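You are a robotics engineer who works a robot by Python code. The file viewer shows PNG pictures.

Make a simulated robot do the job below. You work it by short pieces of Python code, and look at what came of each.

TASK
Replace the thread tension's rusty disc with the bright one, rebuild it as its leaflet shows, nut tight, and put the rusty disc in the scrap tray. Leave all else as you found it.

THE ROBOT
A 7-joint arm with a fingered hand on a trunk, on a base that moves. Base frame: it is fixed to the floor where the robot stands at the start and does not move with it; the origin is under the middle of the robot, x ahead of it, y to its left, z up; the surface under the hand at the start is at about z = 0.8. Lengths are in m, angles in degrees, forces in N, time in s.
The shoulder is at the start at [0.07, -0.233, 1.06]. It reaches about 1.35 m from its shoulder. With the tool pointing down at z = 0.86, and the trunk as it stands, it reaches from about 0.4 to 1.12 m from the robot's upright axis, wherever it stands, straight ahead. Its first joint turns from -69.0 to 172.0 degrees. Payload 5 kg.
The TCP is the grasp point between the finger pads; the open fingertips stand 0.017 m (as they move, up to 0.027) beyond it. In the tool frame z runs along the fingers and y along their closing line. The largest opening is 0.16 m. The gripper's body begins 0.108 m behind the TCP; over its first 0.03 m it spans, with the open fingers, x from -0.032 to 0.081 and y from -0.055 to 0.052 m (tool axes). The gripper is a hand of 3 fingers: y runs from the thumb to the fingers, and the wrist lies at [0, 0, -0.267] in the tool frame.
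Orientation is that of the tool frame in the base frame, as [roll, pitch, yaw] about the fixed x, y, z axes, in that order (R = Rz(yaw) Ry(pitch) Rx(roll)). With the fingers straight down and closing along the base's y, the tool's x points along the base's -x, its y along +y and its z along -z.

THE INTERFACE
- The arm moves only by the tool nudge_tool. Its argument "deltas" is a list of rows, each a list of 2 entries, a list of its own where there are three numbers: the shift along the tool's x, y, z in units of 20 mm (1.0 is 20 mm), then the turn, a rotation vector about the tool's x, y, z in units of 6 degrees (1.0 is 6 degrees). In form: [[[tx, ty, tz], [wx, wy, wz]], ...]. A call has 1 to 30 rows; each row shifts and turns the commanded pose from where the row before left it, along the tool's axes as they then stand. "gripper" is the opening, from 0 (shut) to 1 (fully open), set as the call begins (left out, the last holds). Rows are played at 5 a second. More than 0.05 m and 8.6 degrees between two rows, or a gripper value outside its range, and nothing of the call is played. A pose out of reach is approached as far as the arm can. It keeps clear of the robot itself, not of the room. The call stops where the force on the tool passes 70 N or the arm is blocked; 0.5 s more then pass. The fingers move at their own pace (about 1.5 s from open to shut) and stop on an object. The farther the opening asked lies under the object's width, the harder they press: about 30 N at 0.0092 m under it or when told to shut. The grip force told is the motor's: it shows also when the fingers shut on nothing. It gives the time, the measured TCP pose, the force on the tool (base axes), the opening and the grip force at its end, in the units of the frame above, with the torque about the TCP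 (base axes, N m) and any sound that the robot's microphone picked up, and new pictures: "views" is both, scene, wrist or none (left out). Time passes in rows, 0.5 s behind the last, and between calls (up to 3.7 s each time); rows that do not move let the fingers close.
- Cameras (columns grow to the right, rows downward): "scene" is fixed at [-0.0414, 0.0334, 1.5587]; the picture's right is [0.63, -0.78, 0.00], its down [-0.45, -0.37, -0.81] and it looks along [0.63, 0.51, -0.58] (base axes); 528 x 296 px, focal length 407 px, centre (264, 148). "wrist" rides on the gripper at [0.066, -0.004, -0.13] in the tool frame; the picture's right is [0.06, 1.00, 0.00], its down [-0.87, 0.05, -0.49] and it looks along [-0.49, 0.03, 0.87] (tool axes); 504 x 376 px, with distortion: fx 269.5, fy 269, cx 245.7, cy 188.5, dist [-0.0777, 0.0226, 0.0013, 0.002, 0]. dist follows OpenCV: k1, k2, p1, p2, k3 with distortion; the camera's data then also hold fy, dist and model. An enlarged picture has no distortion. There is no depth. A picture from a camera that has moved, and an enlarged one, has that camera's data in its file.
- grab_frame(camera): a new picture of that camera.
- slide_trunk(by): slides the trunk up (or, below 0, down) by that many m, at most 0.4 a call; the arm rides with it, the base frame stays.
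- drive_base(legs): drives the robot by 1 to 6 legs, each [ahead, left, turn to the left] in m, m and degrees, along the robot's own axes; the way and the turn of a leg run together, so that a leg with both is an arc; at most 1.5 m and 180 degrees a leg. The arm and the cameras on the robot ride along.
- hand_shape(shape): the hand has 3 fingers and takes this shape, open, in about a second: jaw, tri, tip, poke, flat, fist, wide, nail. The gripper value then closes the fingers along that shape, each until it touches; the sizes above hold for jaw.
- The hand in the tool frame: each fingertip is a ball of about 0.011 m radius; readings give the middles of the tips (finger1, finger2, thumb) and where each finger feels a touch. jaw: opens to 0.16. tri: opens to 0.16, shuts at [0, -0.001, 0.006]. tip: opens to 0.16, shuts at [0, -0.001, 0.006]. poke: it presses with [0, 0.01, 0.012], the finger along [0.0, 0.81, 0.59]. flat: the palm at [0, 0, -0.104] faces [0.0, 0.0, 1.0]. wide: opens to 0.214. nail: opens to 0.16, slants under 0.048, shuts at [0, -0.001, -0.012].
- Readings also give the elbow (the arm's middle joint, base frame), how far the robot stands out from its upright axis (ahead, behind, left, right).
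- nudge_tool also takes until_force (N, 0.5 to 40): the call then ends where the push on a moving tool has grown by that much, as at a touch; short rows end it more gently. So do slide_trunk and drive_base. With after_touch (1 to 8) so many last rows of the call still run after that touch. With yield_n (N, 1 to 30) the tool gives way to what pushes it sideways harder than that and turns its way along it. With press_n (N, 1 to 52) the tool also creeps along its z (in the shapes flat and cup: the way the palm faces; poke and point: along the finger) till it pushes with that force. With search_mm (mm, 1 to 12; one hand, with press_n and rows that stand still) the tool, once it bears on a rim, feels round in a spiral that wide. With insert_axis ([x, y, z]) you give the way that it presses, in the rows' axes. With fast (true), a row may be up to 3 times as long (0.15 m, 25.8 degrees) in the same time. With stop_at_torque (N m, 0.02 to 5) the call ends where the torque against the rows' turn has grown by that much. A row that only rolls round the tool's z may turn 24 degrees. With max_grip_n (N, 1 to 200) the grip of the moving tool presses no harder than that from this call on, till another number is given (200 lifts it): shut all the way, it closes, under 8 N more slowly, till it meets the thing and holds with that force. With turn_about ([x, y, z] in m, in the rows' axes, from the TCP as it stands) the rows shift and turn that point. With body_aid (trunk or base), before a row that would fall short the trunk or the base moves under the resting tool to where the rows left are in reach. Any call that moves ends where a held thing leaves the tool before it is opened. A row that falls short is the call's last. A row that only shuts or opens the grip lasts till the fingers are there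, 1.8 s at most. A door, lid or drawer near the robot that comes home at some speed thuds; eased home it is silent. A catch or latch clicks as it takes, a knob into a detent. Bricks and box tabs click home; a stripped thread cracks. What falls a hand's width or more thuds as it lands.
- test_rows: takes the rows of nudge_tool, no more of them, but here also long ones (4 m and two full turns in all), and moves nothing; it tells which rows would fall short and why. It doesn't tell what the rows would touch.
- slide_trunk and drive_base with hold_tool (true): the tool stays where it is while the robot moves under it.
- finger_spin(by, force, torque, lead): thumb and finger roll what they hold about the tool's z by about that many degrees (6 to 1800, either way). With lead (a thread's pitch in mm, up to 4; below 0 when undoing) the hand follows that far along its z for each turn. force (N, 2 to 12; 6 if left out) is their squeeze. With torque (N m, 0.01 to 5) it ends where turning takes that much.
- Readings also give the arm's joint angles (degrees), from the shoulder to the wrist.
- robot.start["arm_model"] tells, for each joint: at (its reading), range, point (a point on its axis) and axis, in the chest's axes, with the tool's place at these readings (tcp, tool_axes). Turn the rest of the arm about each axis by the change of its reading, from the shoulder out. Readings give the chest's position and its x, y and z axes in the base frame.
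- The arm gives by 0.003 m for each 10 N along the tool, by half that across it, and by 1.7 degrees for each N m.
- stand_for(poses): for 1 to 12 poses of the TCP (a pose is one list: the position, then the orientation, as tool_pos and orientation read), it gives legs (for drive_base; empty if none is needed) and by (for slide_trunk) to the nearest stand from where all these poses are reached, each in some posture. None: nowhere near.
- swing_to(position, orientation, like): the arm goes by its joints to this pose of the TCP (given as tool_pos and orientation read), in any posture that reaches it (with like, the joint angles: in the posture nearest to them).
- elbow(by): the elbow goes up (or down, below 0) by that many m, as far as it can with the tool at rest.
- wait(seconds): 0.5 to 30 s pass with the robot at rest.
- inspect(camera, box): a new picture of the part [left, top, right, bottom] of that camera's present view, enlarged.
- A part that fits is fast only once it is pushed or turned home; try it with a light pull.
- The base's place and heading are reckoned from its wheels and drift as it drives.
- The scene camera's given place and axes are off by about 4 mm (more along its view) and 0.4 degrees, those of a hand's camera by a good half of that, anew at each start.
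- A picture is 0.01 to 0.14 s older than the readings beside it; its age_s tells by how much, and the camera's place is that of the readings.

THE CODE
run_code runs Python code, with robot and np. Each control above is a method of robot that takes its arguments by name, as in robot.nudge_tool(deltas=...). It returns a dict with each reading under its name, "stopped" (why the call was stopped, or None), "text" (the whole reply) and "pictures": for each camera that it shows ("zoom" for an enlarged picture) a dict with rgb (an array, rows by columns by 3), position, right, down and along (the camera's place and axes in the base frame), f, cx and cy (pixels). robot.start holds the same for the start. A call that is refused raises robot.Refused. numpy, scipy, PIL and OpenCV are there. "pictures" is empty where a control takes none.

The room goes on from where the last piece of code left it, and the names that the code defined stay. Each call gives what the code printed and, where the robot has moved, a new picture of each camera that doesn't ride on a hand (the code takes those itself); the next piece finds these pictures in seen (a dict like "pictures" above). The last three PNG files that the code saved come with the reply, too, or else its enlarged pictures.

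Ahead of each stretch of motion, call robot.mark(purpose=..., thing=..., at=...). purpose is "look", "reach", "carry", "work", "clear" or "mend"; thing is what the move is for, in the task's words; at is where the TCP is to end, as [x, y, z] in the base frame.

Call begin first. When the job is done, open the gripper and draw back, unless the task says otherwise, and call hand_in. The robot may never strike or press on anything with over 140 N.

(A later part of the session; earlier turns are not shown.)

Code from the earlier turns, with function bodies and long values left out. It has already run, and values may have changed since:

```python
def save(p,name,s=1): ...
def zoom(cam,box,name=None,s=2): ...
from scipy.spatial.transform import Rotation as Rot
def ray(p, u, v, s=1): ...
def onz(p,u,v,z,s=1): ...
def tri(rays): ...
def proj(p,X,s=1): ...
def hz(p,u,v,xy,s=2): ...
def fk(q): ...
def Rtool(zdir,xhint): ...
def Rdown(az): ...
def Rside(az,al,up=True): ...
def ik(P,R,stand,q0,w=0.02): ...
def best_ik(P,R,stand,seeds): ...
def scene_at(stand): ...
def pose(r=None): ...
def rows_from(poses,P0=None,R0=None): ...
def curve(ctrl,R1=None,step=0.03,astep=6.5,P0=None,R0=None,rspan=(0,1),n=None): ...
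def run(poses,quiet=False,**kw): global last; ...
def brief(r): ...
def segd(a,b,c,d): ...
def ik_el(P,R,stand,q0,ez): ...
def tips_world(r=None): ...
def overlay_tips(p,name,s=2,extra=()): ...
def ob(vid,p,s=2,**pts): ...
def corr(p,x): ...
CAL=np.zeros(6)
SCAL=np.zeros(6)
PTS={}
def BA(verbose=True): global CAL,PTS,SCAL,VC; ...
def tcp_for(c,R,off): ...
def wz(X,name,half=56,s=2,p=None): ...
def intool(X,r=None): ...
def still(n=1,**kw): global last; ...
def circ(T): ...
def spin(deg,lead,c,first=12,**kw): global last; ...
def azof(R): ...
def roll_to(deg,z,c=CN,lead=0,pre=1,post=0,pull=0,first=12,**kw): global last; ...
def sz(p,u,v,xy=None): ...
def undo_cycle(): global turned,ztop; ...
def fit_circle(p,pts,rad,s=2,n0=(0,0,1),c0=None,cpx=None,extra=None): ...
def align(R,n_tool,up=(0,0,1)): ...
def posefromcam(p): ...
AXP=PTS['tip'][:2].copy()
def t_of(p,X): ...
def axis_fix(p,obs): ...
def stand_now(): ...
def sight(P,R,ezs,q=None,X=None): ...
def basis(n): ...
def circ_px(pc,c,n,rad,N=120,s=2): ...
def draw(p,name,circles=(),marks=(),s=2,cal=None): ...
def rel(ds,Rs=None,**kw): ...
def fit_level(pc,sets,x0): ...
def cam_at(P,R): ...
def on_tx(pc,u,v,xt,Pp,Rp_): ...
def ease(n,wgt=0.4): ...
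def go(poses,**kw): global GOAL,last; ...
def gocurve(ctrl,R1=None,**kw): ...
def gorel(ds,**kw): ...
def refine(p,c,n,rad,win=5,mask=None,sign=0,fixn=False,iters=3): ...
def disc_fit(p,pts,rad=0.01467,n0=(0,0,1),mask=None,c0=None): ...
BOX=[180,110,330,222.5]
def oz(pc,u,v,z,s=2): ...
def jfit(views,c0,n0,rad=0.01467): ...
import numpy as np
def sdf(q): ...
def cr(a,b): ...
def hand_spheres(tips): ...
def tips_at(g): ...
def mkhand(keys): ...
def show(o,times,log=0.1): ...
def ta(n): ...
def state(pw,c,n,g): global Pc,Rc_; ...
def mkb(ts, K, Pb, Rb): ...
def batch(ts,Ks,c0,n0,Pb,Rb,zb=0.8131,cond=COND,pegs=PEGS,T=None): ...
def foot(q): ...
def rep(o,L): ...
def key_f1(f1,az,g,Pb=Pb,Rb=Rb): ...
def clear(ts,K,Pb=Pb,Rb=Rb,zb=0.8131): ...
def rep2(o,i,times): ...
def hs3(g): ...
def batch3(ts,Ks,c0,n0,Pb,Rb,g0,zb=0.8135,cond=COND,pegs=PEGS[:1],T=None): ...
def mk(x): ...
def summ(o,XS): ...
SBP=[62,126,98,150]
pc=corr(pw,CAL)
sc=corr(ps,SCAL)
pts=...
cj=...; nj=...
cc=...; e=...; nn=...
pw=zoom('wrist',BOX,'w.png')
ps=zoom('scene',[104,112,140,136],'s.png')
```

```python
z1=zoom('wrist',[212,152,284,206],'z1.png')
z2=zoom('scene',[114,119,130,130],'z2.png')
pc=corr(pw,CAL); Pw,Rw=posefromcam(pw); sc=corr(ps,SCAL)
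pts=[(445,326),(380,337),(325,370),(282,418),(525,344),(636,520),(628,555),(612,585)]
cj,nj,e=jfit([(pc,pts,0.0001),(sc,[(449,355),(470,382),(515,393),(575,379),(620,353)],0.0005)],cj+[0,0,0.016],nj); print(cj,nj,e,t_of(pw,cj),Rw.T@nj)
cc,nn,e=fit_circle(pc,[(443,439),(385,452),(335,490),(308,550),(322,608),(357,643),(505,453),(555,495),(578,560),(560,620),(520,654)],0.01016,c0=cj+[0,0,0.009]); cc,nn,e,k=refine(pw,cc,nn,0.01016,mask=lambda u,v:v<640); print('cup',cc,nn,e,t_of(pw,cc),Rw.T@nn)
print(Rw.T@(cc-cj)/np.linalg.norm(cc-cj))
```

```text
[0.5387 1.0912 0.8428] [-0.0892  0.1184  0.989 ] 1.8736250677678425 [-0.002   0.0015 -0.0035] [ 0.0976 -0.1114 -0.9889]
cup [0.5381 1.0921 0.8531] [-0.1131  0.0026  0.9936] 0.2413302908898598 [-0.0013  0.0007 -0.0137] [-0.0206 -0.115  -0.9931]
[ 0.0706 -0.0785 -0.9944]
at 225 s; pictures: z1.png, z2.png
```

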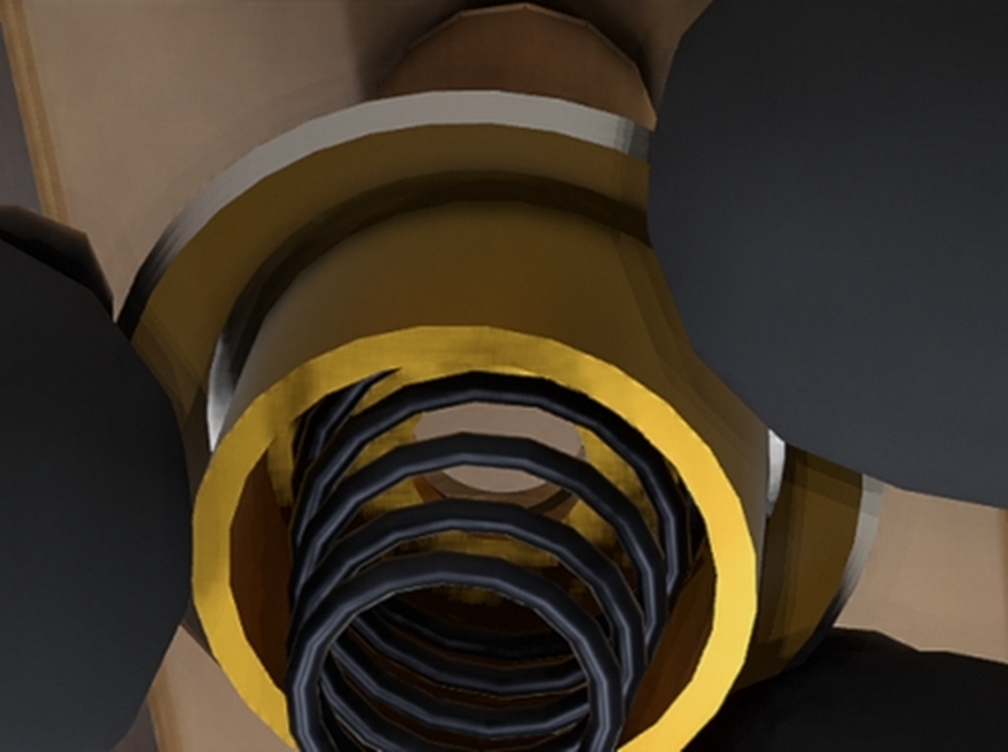

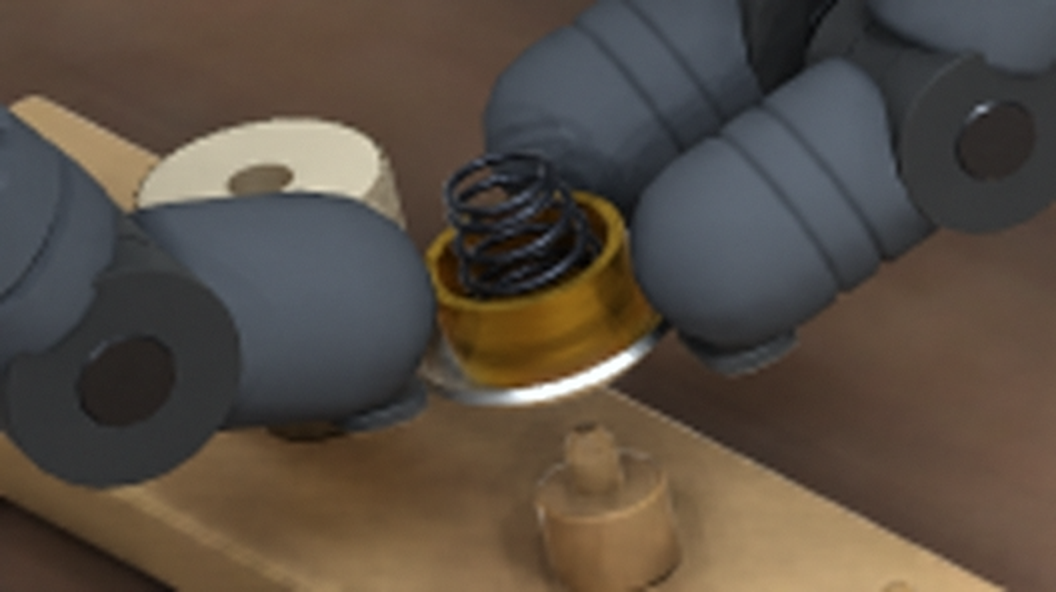

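```python
P,R=pose()
robot.mark(purpose='mend',thing='upper disc, cup and spring',at=[0.538,1.093,0.821])
R2=R@Rot.from_euler('x',-2,degrees=True).as_matrix()
path=[(P+np.array(d),Rk) for d,Rk in (((-0.0002,0,-0.004),R),((-0.0002,0,-0.009),R),((-0.0002,0,-0.013),R2),((-0.0002,0,-0.016),R2),((-0.0002,0,-0.0175),R2))]
r=run(path,until_force=3)
pw=zoom('wrist',BOX,'w.png')
z2=zoom('scene',[116,122,132,133],'z2.png'); print(posefromcam(pw)[0])
```

```text
stop: None | t 226.6 pos [0.5397, 1.0915, 0.8228] ori [178.0, 0.0, 80.1] F [-0.6, -0.1, 1.6] T [-0.04, 0.01, 0.0] gap 0.0143 gf 3.2 
  tips [[0.0142, 0.016, -0.0122], [-0.0155, 0.0177, -0.0119], [0.0004, -0.0211, -0.0131]] q [109.3, -16.5, -122.4, 82.6, -55.1, 20.8, -159.4] elb [0.4244, 0.7305, 1.3951]
   ['touch: [[0.0094, 0.0108, -0.0046], [-0.0104, 0.0116, -0.0033], [-0.0034, -0.013, -0.0001]]', "joints allow a turn about the tool's z of: [340.0, -20.0]"]
[0.5395 1.0914 0.8232]
at 227 s; pictures: scene, w.png, z2.png
```

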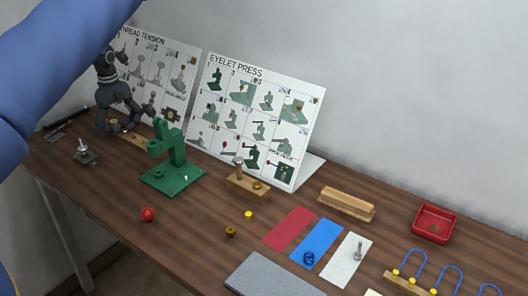

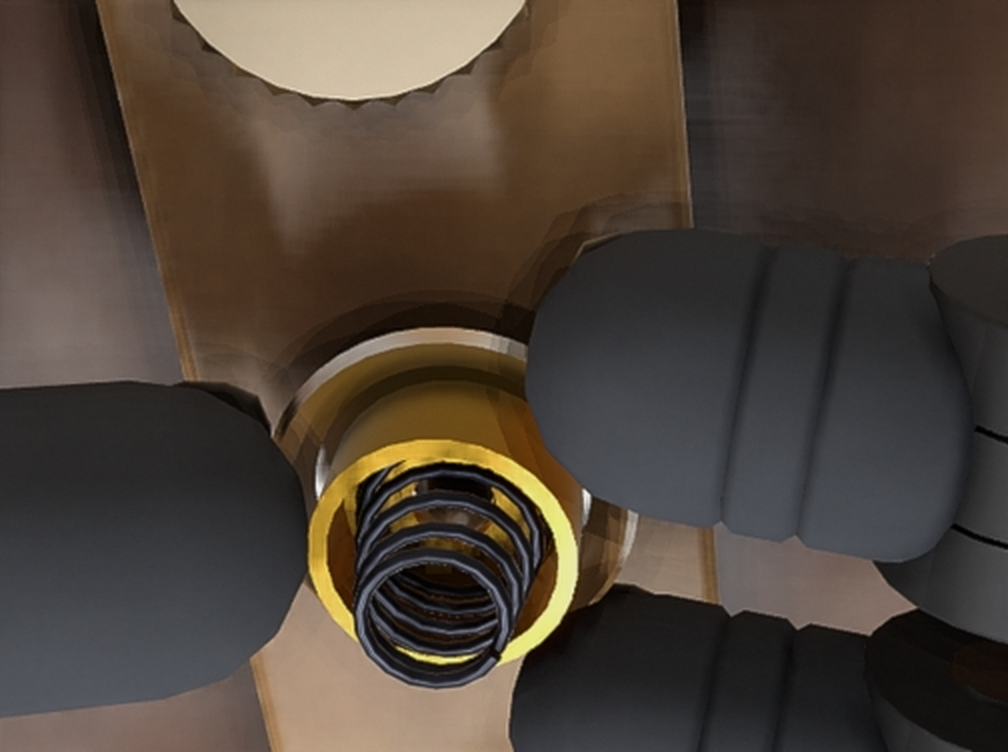

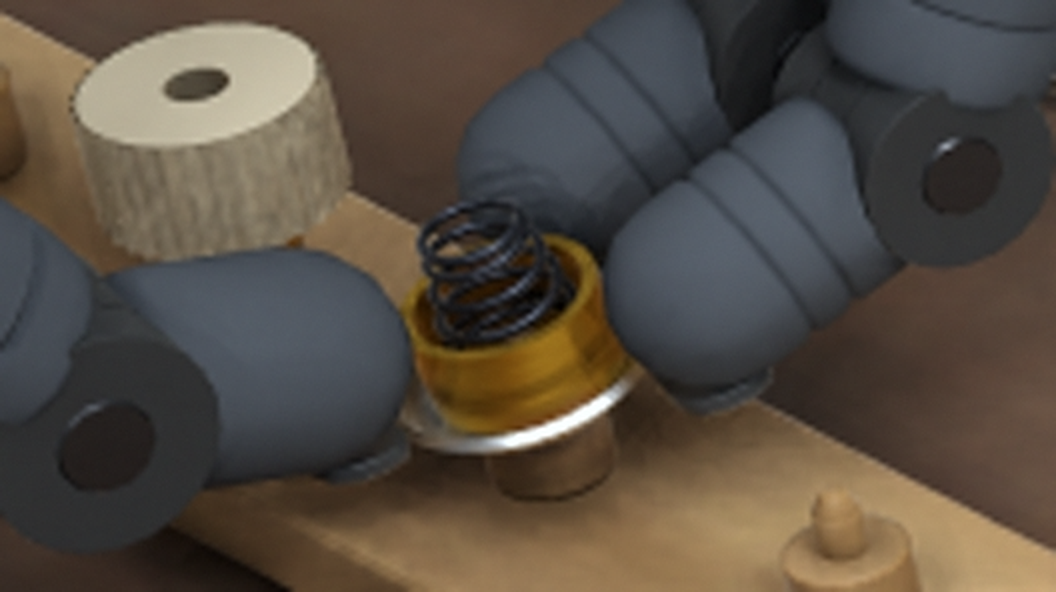

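```python
r=rel([(0,0,0),(-0.0004,0.0003,-0.001),(-0.0007,0.0005,-0.002)],gripper=0.15,until_force=3)
pw=zoom('wrist',BOX,'w.png')
z2=zoom('scene',[116,122,132,133],'z2.png'); print(posefromcam(pw)[0])
```

```text
stop: None | t 228.1 pos [0.5389, 1.0931, 0.8192] ori [177.9, 0.1, 79.9] F [-0.9, -0.5, 0.3] T [0.01, 0.0, 0.03] gap 0.0231 gf 0.0 
  tips [[0.0152, 0.023, -0.0123], [-0.0155, 0.0225, -0.0116], [0.0, -0.0256, -0.0132]] q [109.1, -16.7, -122.6, 82.4, -55.0, 20.7, -159.3] elb [0.425, 0.7285, 1.3908]
   ["joints allow a turn about the tool's z of: [340.0, -20.0]"]
[0.538  1.0931 0.8191]
at 228 s; pictures: scene, w.png, z2.png
```

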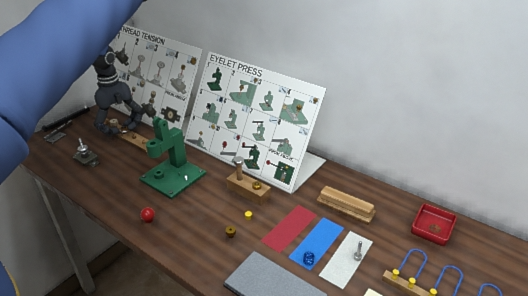

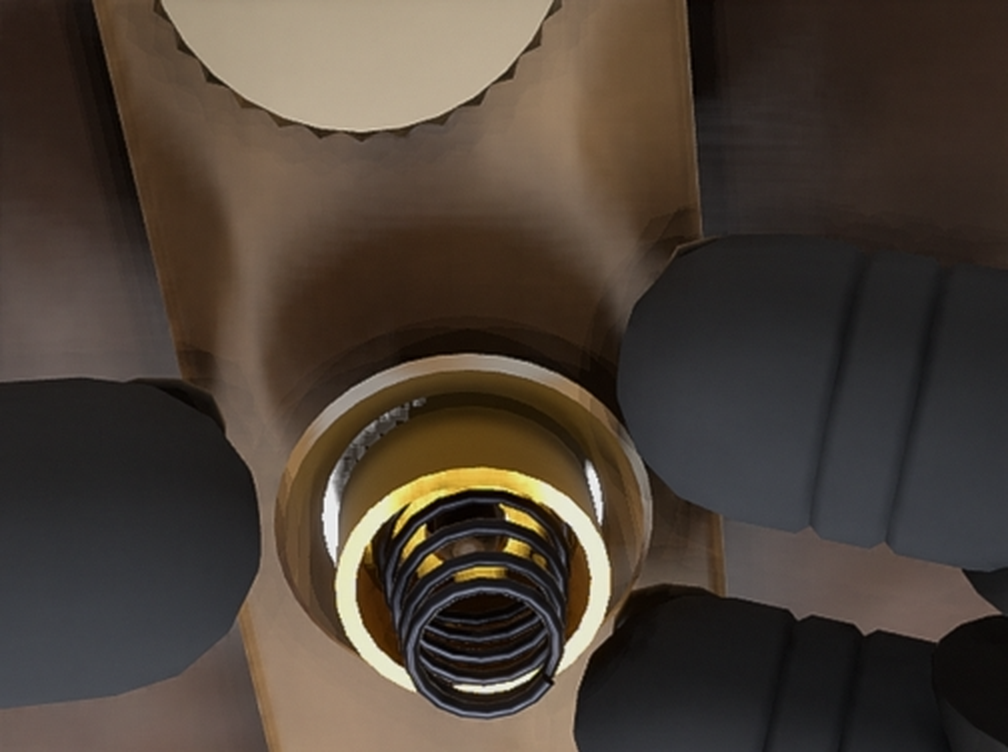

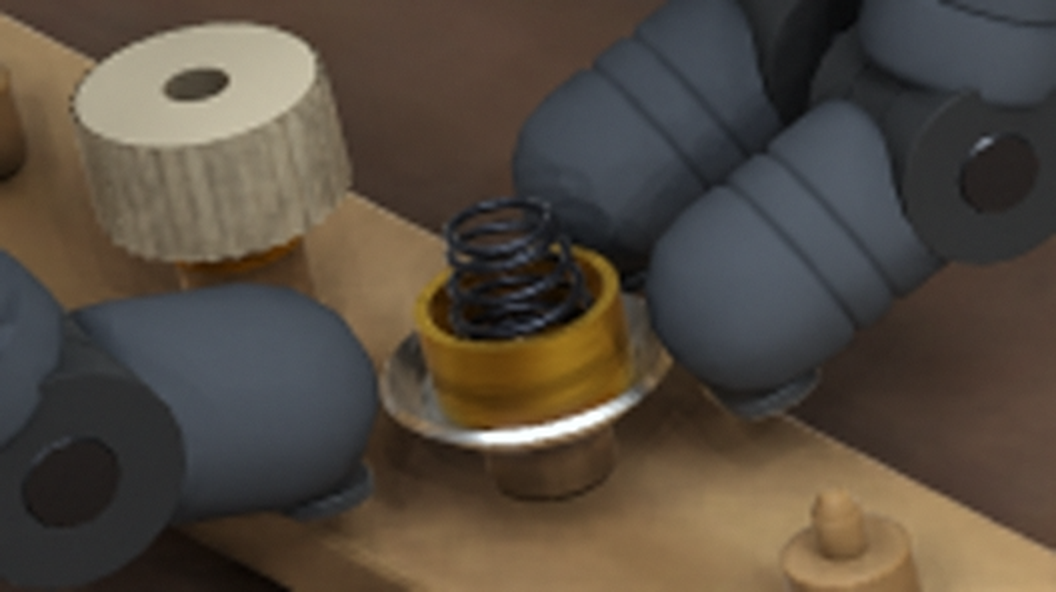

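```python
pc=corr(pw,CAL); Pw,Rw=posefromcam(pw)
cc,nn,e=fit_circle(pc,[(472,467),(410,481),(358,522),(335,585),(350,643),(395,684),(540,484),(590,527),(611,590),(592,648)],0.01016,c0=np.array([0.5395,1.0915,0.834])); cc,nn,e,k=refine(pw,cc,nn,0.01016,mask=lambda u,v:v<670); print('cup',cc,nn,e,t_of(pw,cc),Rw.T@nn)
cj,nj,e=fit_circle(pc,[(465,353),(390,367),(320,412),(282,475),(276,540),(297,600),(335,645),(545,368),(610,413),(650,490),(645,560),(625,603)],0.01467,c0=cc-[0,0,0.009]); print(cj,nj,e,t_of(pw,cj),Rw.T@nj)
```

```text
cup [0.5401 1.0905 0.8351] [0.0007 0.0002 1.    ] 0.209600426421573 [-0.0023  0.0031 -0.0159] [-0.0039  0.0381 -0.9993]
[0.5398 1.0909 0.8268] [-0.0116  0.0414  0.9991] 0.36229478418571825 [-0.0019  0.0025 -0.0077] [ 0.0345  0.0188 -0.9993]
at 228 s; pictures: none, as the robot has not moved
```

```python
d=(0.0006,-0.0011,0.0006)
r=rel([d]*7,gripper=0.0,max_grip_n=3)
pw=zoom('wrist',BOX,'w.png')
z2=zoom('scene',[116,122,132,133],'z2.png'); print(posefromcam(pw)[0])
```

```text
stop: None | t 229.9 pos [0.5384, 1.0939, 0.8206] ori [177.9, 0.0, 79.9] F [0.9, 2.5, 2.0] T [0.0, 0.0, 0.03] gap 0.0118 gf 3.5 
  tips [[0.0161, 0.0121, -0.0109], [-0.0145, 0.0189, -0.0106], [0.0002, -0.0198, -0.0122]] q [109.2, -16.6, -122.5, 82.5, -55.0, 20.7, -159.4] elb [0.4259, 0.7275, 1.3927]
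   ['mean force: [1.6, 1.44, 2.53]', 'touch: [[0.009, 0.0073, -0.004], [-0.0099, 0.0123, -0.0035], [0.0001, -0.0119, -0.0052]]', "joints allow a turn about the tool's z of: [340.0, -20.0]"]
[0.5396 1.0927 0.8204]
at 230 s; pictures: scene, w.png, z2.png
```

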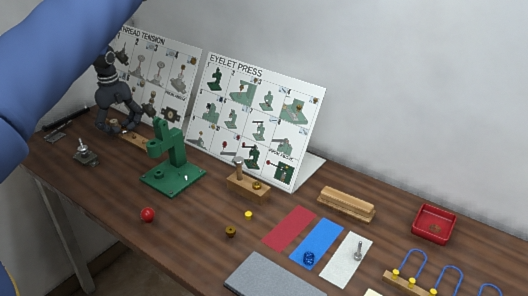

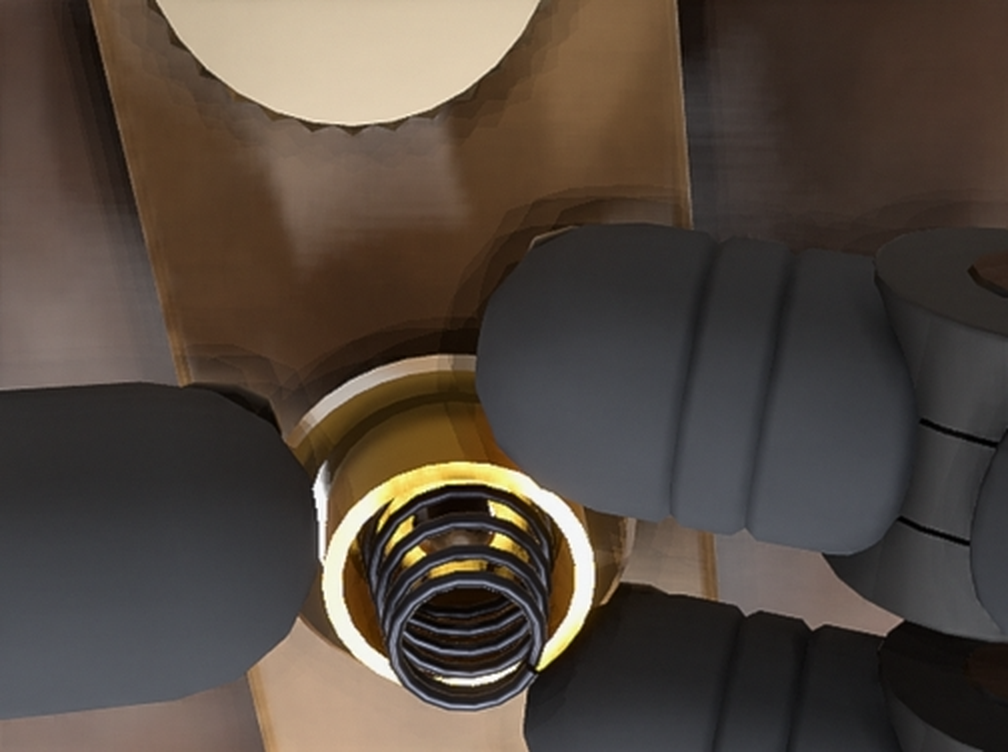

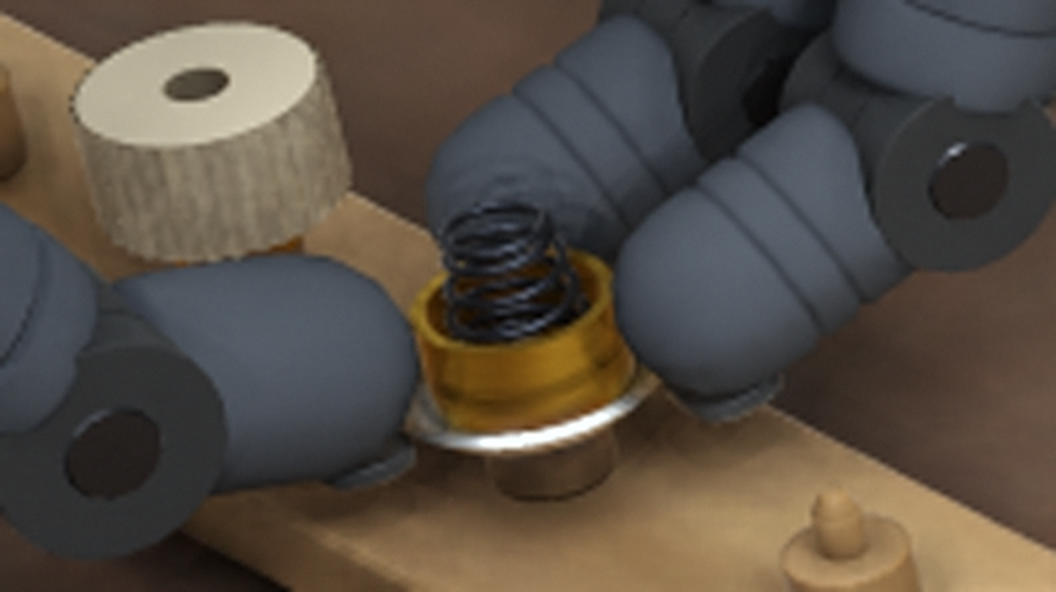

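```python
r=rel([(0,0,0),(0.0006,-0.0014,0.0004),(0.0008,-0.0022,0.0005)],gripper=0.15,until_force=4)
pw=zoom('wrist',BOX,'w.png')
pc=corr(pw,CAL); Pw,Rw=posefromcam(pw)
c0=Pw+Rw@np.array([-0.0005,0.0022,-0.0152])
cc,nn,e,k=refine(pw,c0,np.array([0,0,1.]),0.01016,win=14,mask=lambda u,v:v<630,iters=5); print('cup',cc,nn,e,k,t_of(pw,cc),Rw.T@nn)
draw(pw,'w.png',circles=[(cc,nn,0.01016)])
```

```text
stop: None | t 231.7 pos [0.5379, 1.0903, 0.8215] ori [177.9, 0.0, 79.9] F [0.1, -1.1, 0.6] T [0.01, 0.02, 0.04] gap 0.0237 gf 0.1 
  tips [[0.0149, 0.0237, -0.0113], [-0.0145, 0.023, -0.0124], [0.0, -0.0239, -0.0131]] q [109.2, -16.3, -122.6, 82.9, -55.0, 20.5, -159.3] elb [0.4243, 0.7242, 1.392]
   ["joints allow a turn about the tool's z of: [340.0, -20.0]"]
cup [0.5403 1.0902 0.8342] [ 0.0382 -0.1749  0.9838] 1.7904106237383746 55 [-0.0004  0.0022 -0.0149] [-0.168   0.102  -0.9804]
at 232 s; pictures: scene, w.png
```

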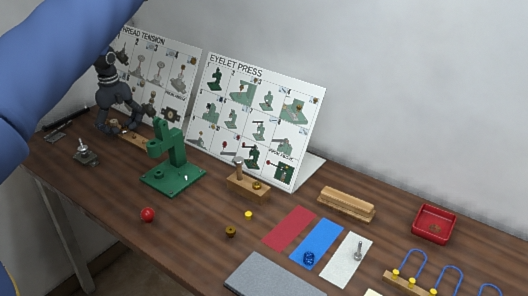

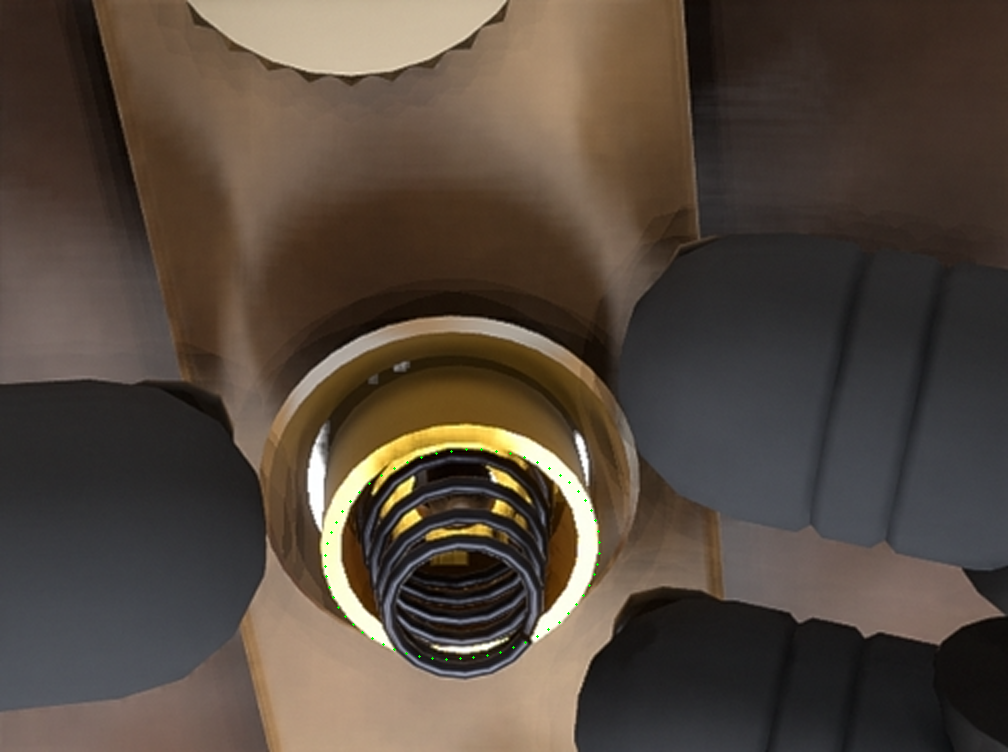

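```python
cc,nn,e=fit_circle(pc,[(460,424),(398,438),(345,480),(321,545),(336,602),(378,642),(525,440),(577,482),(600,545),(582,604)],0.01016,c0=c0); cc,nn,e,k=refine(pw,cc,nn,0.01016,mask=lambda u,v:v<630); tc=t_of(pw,cc); print('cup',e,tc,Rw.T@nn)
if abs(tc[0]-0.0001)<0.0011 and -0.0162<tc[2]<-0.0142:
    r=still(6,gripper=0.0,max_grip_n=3)
    pw=zoom('wrist',BOX,'w.png')
    z2=zoom('scene',[116,122,132,133],'z2.png')
```

```text
cup 0.23449225834016407 [ 0.0007  0.0019 -0.0153] [-0.0042  0.0406 -0.9991]
stop: None | t 233.5 pos [0.5388, 1.0894, 0.8212] ori [177.9, 0.0, 79.9] F [1.2, 0.7, 2.1] T [0.01, 0.02, 0.03] gap 0.0144 gf 2.8 
  tips [[0.014, 0.017, -0.0119], [-0.015, 0.0171, -0.012], [0.0001, -0.0203, -0.0146]] q [109.2, -16.4, -122.5, 82.8, -55.0, 20.6, -159.3] elb [0.4243, 0.7242, 1.392]
   ['mean force: [0.09, 0.21, 1.29]', 'touch: [[0.0093, 0.0111, -0.0044], [-0.01, 0.0101, -0.0035], [-0.0012, -0.0115, -0.0055]]', "joints allow a turn about the tool's z of: [340.0, -20.0]"]
at 234 s; pictures: scene, w.png, z2.png
```

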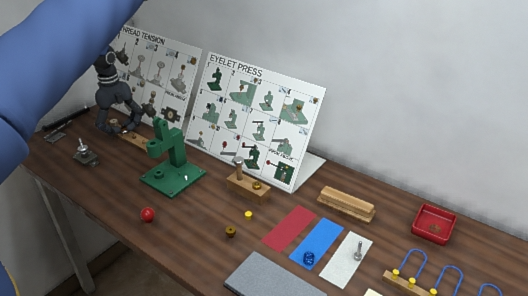

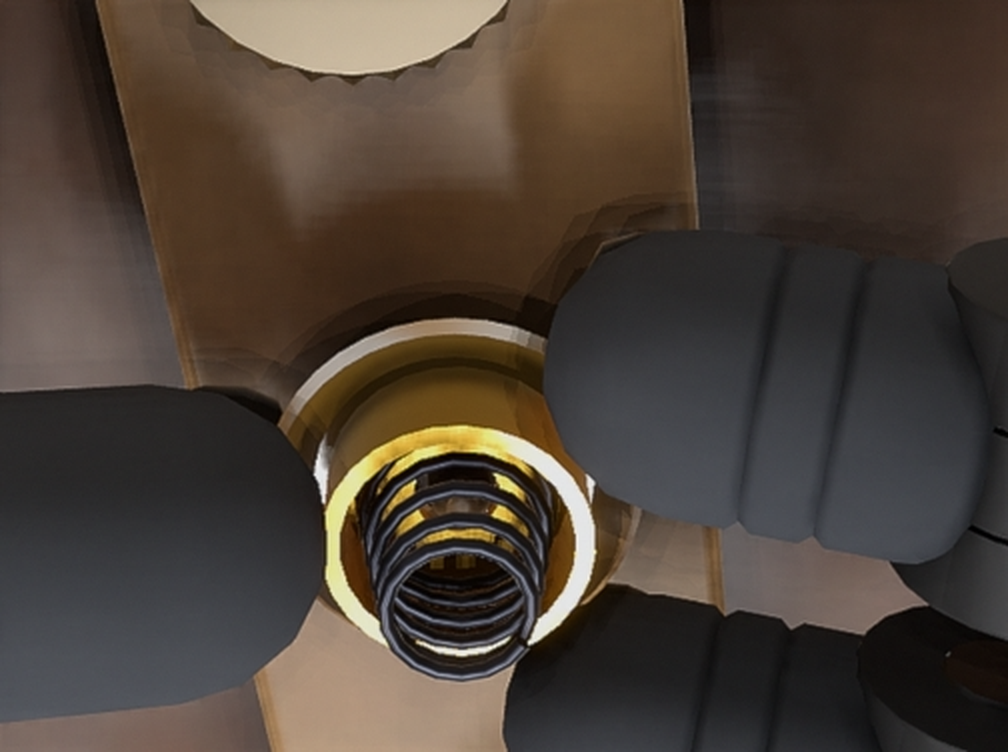

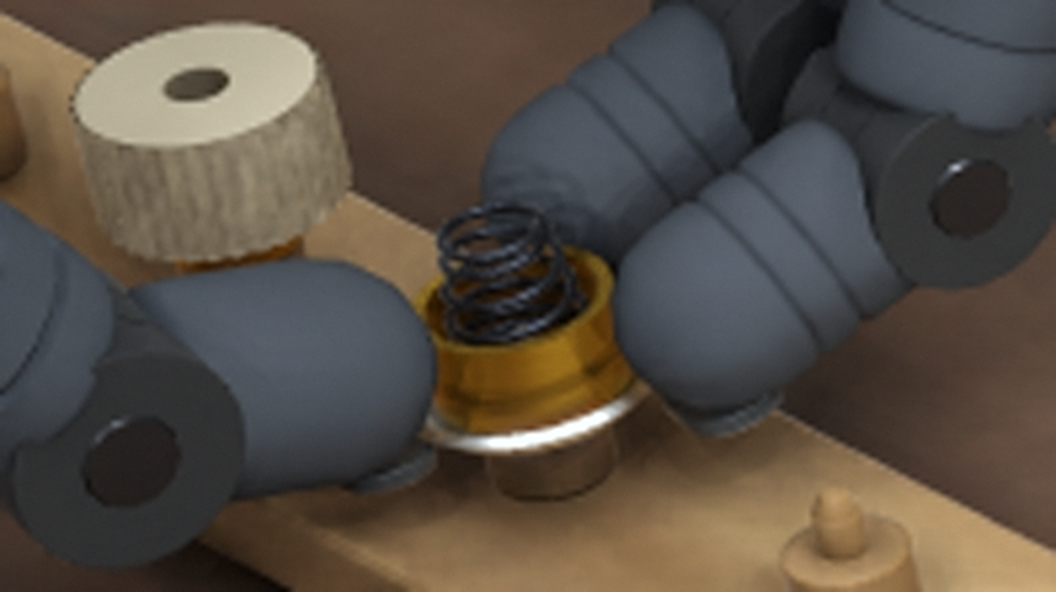

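```python
robot.mark(purpose='carry',thing='upper disc, cup and spring',at=[float(AXP[0]),float(AXP[1]),0.847])
r=rel([(0,0,0.002),(0,0,0.006),(0,0,0.011),(0,0,0.017)])
pw=zoom('wrist',BOX,'w.png')
z1=zoom('wrist',[212,152,284,206],'z1.png')
ps=zoom('scene',[114,119,130,130],'s.png')
```

```text
stop: None | t 234.6 pos [0.5398, 1.0898, 0.8378] ori [177.9, 0.0, 79.9] F [0.4, -0.5, -0.9] T [0.02, -0.03, 0.01] gap 0.014 gf 3.6 
  tips [[0.014, 0.017, -0.0119], [-0.015, 0.0171, -0.012], [0.0002, -0.0201, -0.0127]] q [110.5, -15.9, -121.8, 83.4, -55.5, 21.4, -159.3] elb [0.4221, 0.7211, 1.4063]
   ['touch: [[0.0095, 0.0111, -0.0029], [-0.0087, 0.0098, -0.003], [-0.0005, -0.0119, -0.0027]]', "joints allow a turn about the tool's z of: [340.0, -20.0]"]
at 235 s; pictures: scene, w.png, z1.png, s.png
```

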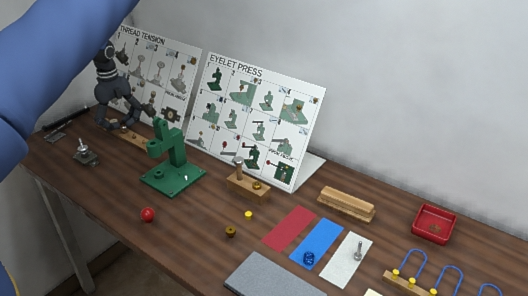

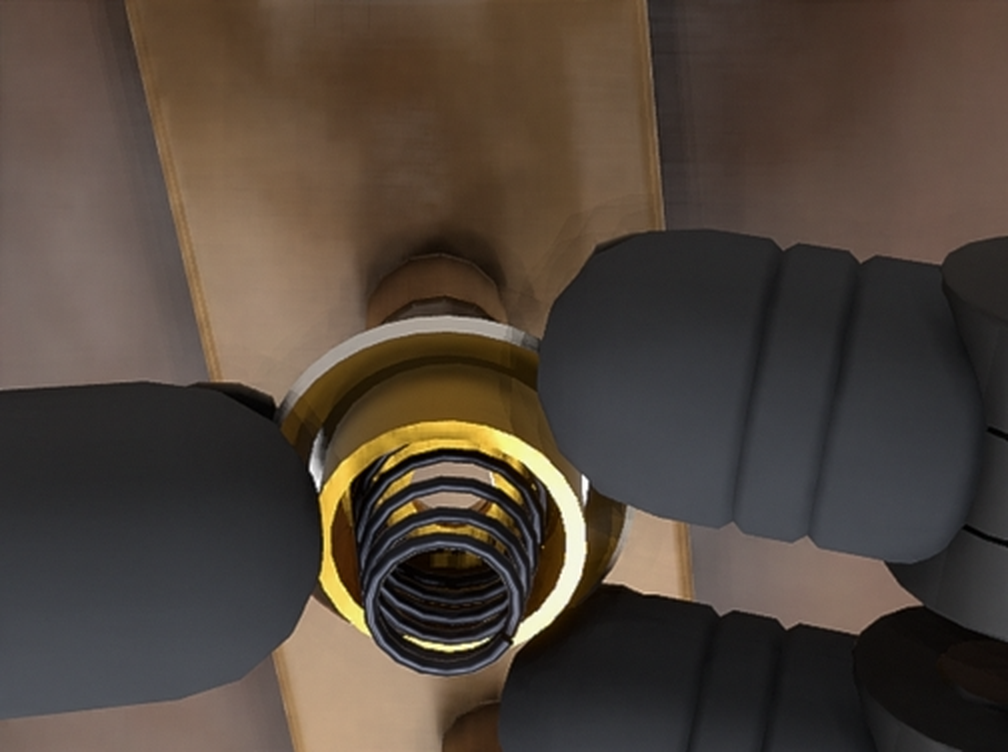

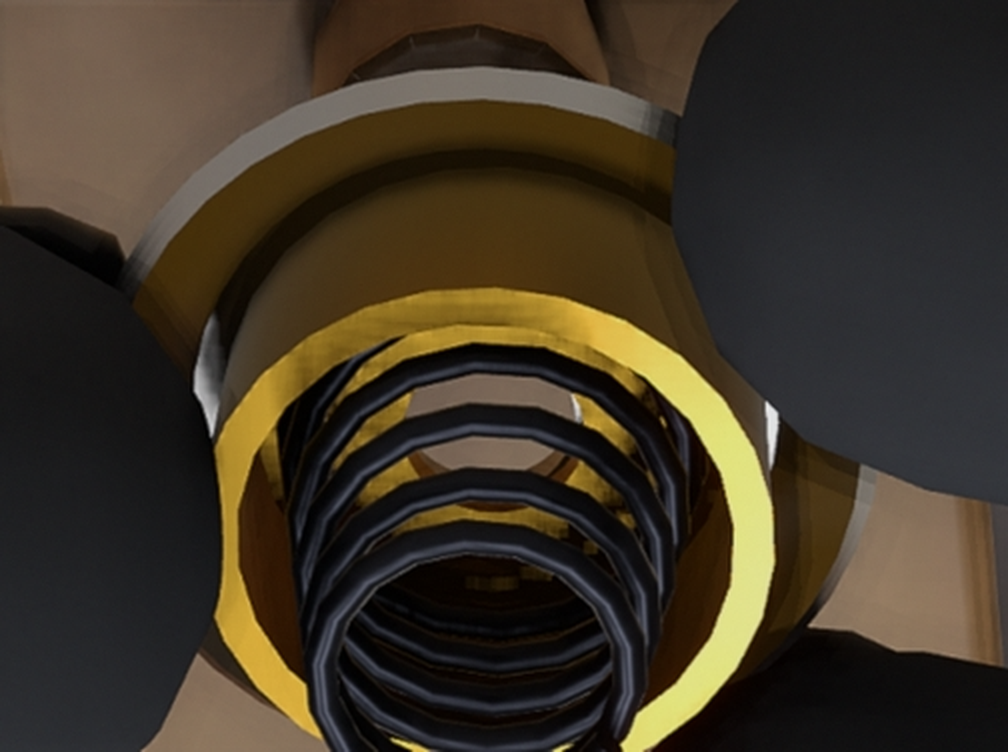

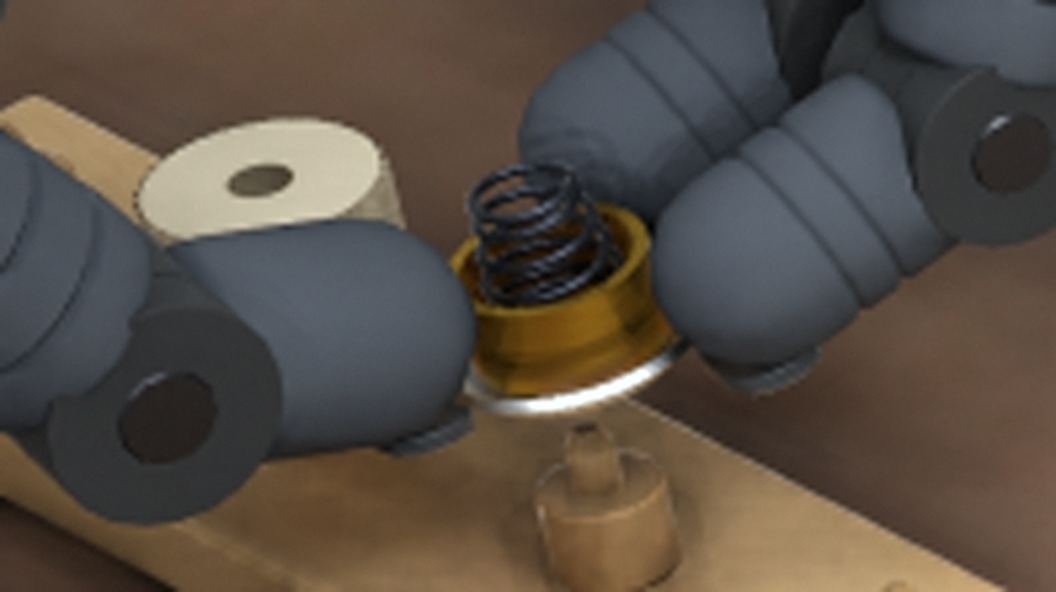

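```python
pc=corr(pw,CAL); Pw,Rw=posefromcam(pw); z1c=corr(z1,CAL)
cc,nn,e=fit_circle(pc,[(450,420),(390,434),(340,474),(330,600),(365,638),(515,436),(565,478),(587,540),(570,600),(530,640)],0.01016,c0=Pw+Rw@np.array([0,0.001,-0.0145])); cc,nn,e,k=refine(pw,cc,nn,0.01016,mask=lambda u,v:v<630 and u>328); tc=t_of(pw,cc); ns_t=Rw.T@nn; print('cup',e,tc,ns_t)
HS=tc-ns_t*0.0122; print('hole by cup',HS)
o,d=ray(z1c,492,400,2); Pz,Rz=posefromcam(z1); Hh=Pz+Rz@HS; print('proj hole',proj(z1c,Hh,2))
draw(z1,'z1.png',circles=[(Pz+Rz@HS,Rz@ns_t,0.003575),(Pz+Rz@(HS+ns_t*0.0029),Rz@ns_t,0.01467),(Pz+Rz@tc,Rz@ns_t,0.01016)])
```

```text
cup 0.20998588841598506 [ 0.0005  0.0011 -0.0144] [ 0.0016 -0.0404 -0.9991]
hole by cup [ 0.0004  0.0016 -0.0022]
proj hole [496.5018 386.3009]
at 235 s; pictures: z1.png
```

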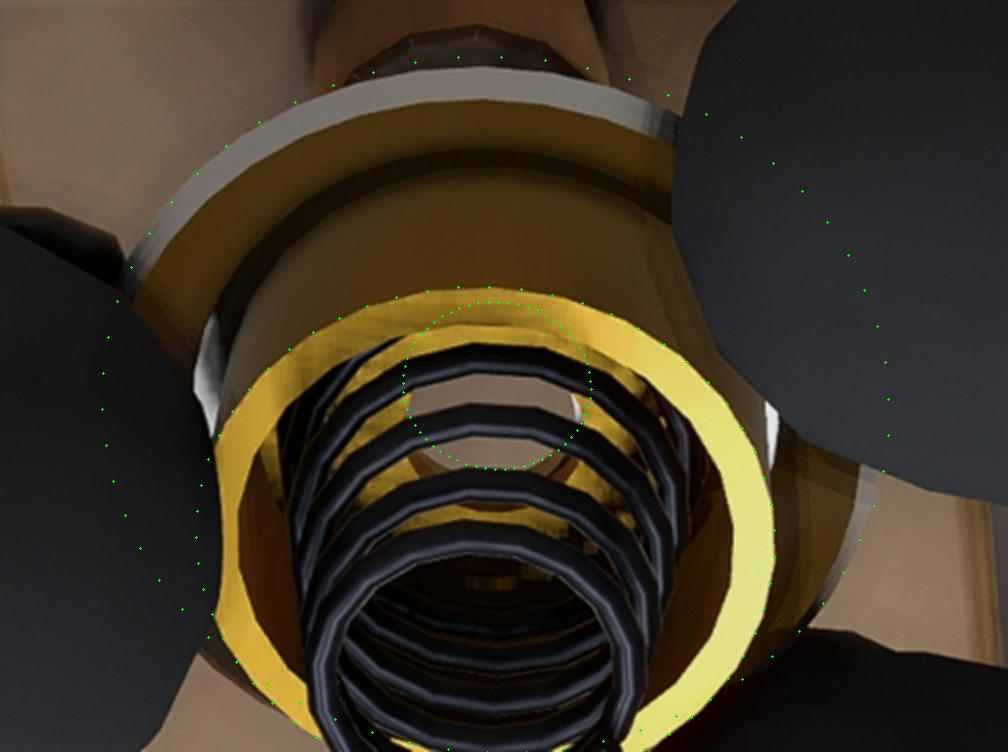

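```python
HS=np.array([0.0001,0.0014,-0.0022]); Rq=align(Rdown(93),ns_t)
Pt=tcp_for([AXP[0]+0.001,AXP[1]-0.0005,0.8797+0.0075],Rq,HS); P,R=pose(); print(Pt)
path=curve([P+[0,0,0.065],Pt+[0.005,0,0.045],Pt],Rq,step=0.015)
print([np.round(p[0],3) for p in path])
r=run(path)
pw=zoom('wrist',BOX,'w.png')
z1=zoom('wrist',[212,152,284,206],'z1.png')
ps=zoom('scene',SBP,'s.png'); print(posefromcam(pw)[0])
```

```text
[0.3856 1.0763 0.8851]
[array([0.539, 1.09 , 0.847]), array([0.535, 1.089, 0.858]), array([0.528, 1.089, 0.868]), array([0.517, 1.088, 0.878]), array([0.504, 1.087, 0.887]), array([0.489, 1.085, 0.895]), array([0.473, 1.084, 0.9  ]), array([0.456, 1.082, 0.904]), array([0.44 , 1.081, 0.907]), array([0.424, 1.079, 0.907]), array([0.41 , 1.078, 0.905]), array([0.397, 1.077, 0.901]), array([0.389, 1.077, 0.894]), array([0.386, 1.076, 0.885])]
stop: None | t 237.8 pos [0.384, 1.0761, 0.8835] ori [-177.1, 0.0, 93.6] F [-0.8, 0.3, -0.5] T [0.01, 0.0, 0.03] gap 0.0134 gf 2.4 
  tips [[0.0144, 0.0176, -0.0109], [-0.015, 0.0171, -0.012], [0.0002, -0.0201, -0.0127]] q [115.5, -13.0, -114.1, 101.4, -54.8, 21.1, -158.5] elb [0.4141, 0.6966, 1.456]
   ['touch: [[0.0088, 0.0113, -0.0027], [-0.0101, 0.0099, -0.0025], [-0.0012, -0.0121, -0.0028]]', "joints allow a turn about the tool's z of: [340.0, -20.0]"]
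[0.3853 1.0767 0.883 ]
at 238 s; pictures: scene, w.png, z1.png, s.png
```

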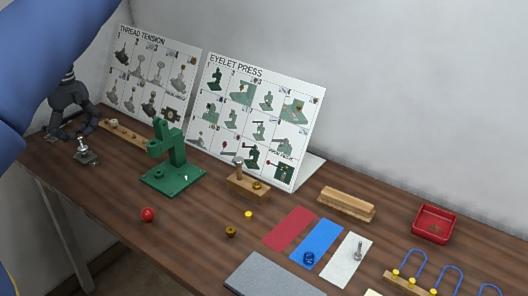

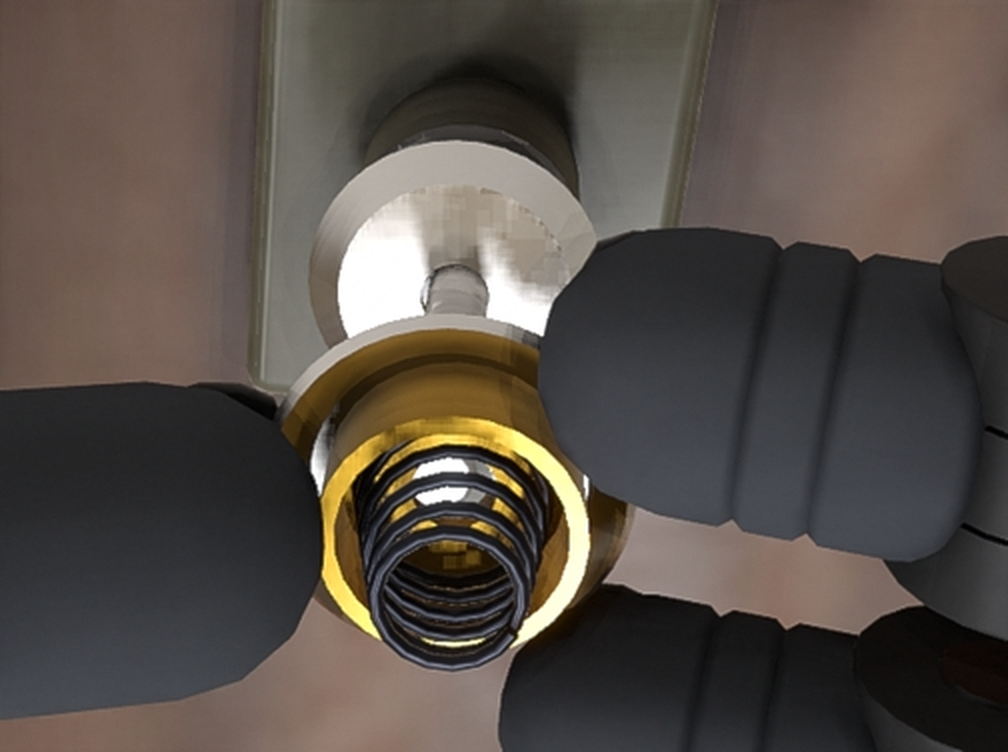

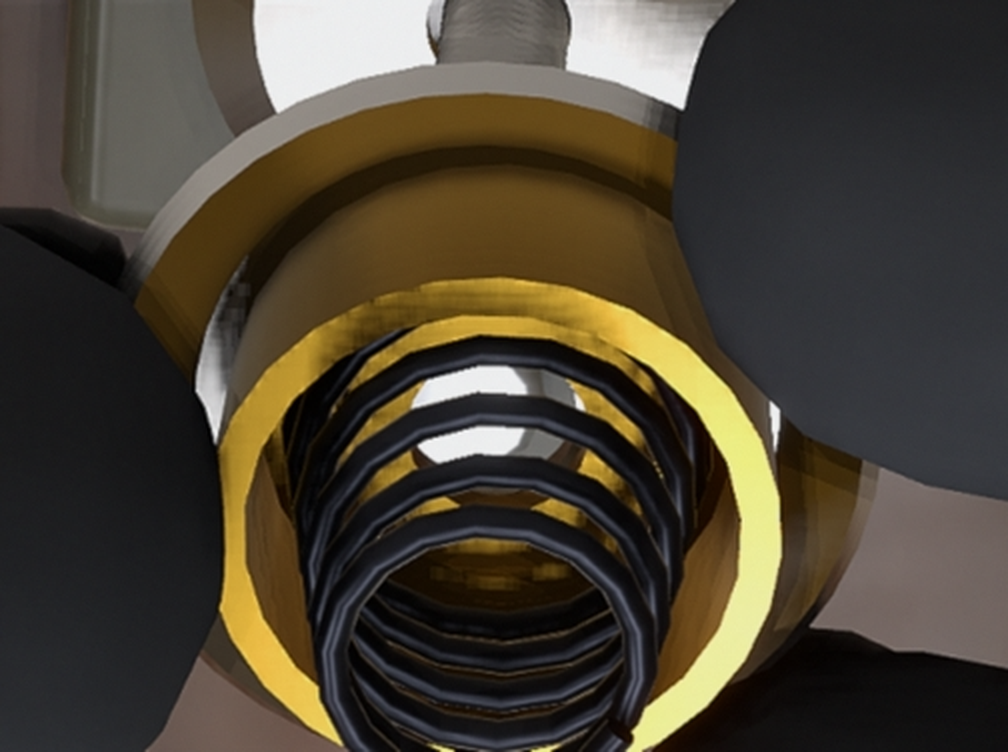

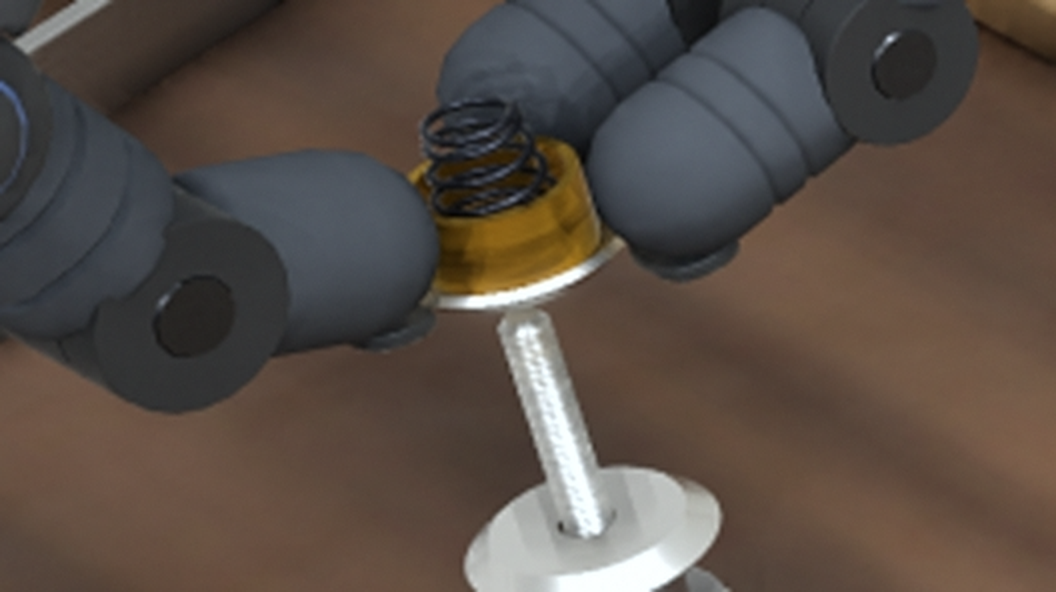

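```python
pc=corr(pw,CAL); Pw,Rw=posefromcam(pw); sc=corr(ps,SCAL)
def stackfit(pw,tc0=tc):
    Pw,Rw=posefromcam(pw)
    cc,nn,e,k=refine(pw,Pw+Rw@tc0,Rw@ns_t,0.01016,win=7,mask=lambda u,v:v<625 and u>330,iters=4); return cc,nn,e
cc,nn,e=stackfit(pw); Hh=cc-nn*0.0122; print('cup',e,t_of(pw,cc),nn,'hole',Hh)
cl,nl_,e=fit_circle(pc,[(455,140),(395,152),(340,195),(311,255),(312,310),(327,345),(520,153),(570,192),(595,236)],0.01467,c0=np.array([0.386,1.077,0.8457])); print('lower disc',cl,nl_,e)
print('stud base',oz(pc,458,295,0.8484),'axis at tip (proj)',proj(pc,[cl[0],cl[1],0.8797],2),'hole px',proj(pc,Hh,2))
print('scene: hole px',proj(sc,Hh,2),'axis px at that height',proj(sc,[AXP[0],AXP[1],Hh[2]],2),'tip px',proj(sc,PTS['tip'],2))
draw(ps,'s.png',circles=[(cc,nn,0.01016),(Hh+nn*0.0029,nn,0.01467),(cl,nl_,0.01467)],marks=[PTS['tip']],cal=SCAL)
```

```text
cup 0.2120082216970279 [ 0.0008  0.0013 -0.0144] [0.0189 0.0248 0.9995] hole [0.3871 1.0772 0.8851]
lower disc [0.3853 1.0762 0.8434] [0.0757 0.0192 0.9969] 0.4230208581370302
stud base [0.3857 1.077  0.8484] axis at tip (proj) [435.6482 445.7625] hole px [454.9767 468.0892]
scene: hole px [515.2159 270.2801] axis px at that height [509.2611 274.4699] tip px [521.222  311.3776]
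at 238 s; pictures: s.png
```

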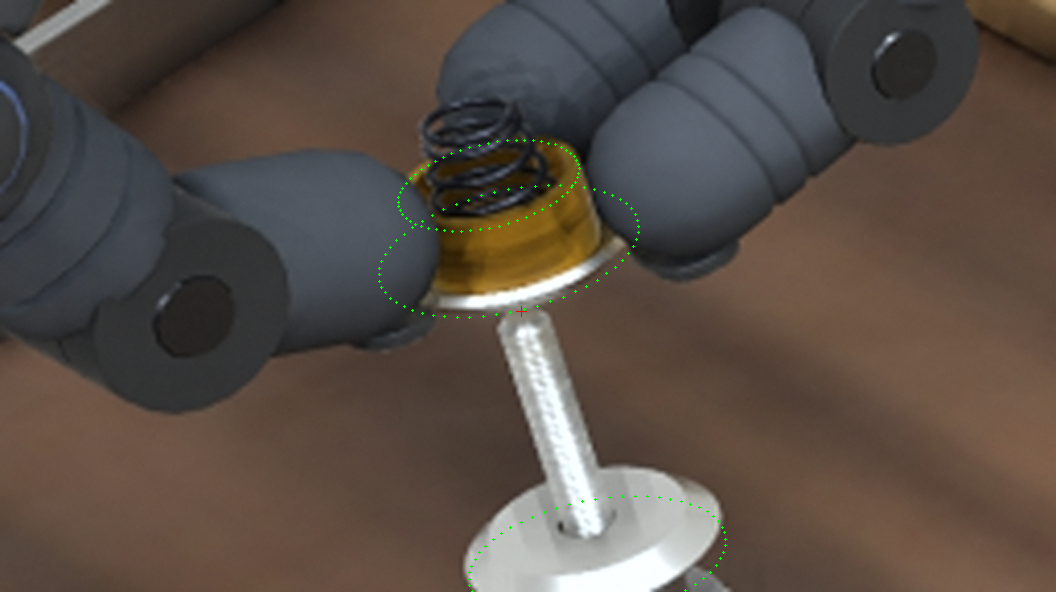

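```python
r=rel([(-0.0009,-0.0002,-0.002),(-0.0013,-0.0003,-0.0048)],until_force=2)
pw=zoom('wrist',BOX,'w.png')
z1=zoom('wrist',[226,164,266,194],'z1.png')
ps=zoom('scene',[70,130,90,144],'s.png'); print(posefromcam(pw)[0])
```

```text
stop: None | t 238.6 pos [0.3846, 1.0755, 0.8807] ori [-177.1, 0.0, 93.5] F [-0.2, 0.3, 0.5] T [-0.02, 0.0, 0.01] gap 0.0134 gf 3.3 
  tips [[0.0144, 0.0176, -0.0109], [-0.015, 0.0171, -0.012], [0.0002, -0.0201, -0.0127]] q [115.2, -13.0, -114.3, 101.6, -54.7, 20.7, -158.3] elb [0.4121, 0.6976, 1.4558]
   ['touch: [[0.009, 0.0108, -0.0028], [-0.0103, 0.0106, -0.0027], [-0.0016, -0.0124, -0.003]]', "joints allow a turn about the tool's z of: [340.0, -20.0]"]
[0.3836 1.0755 0.8798]
at 239 s; pictures: scene, w.png, z1.png, s.png
```

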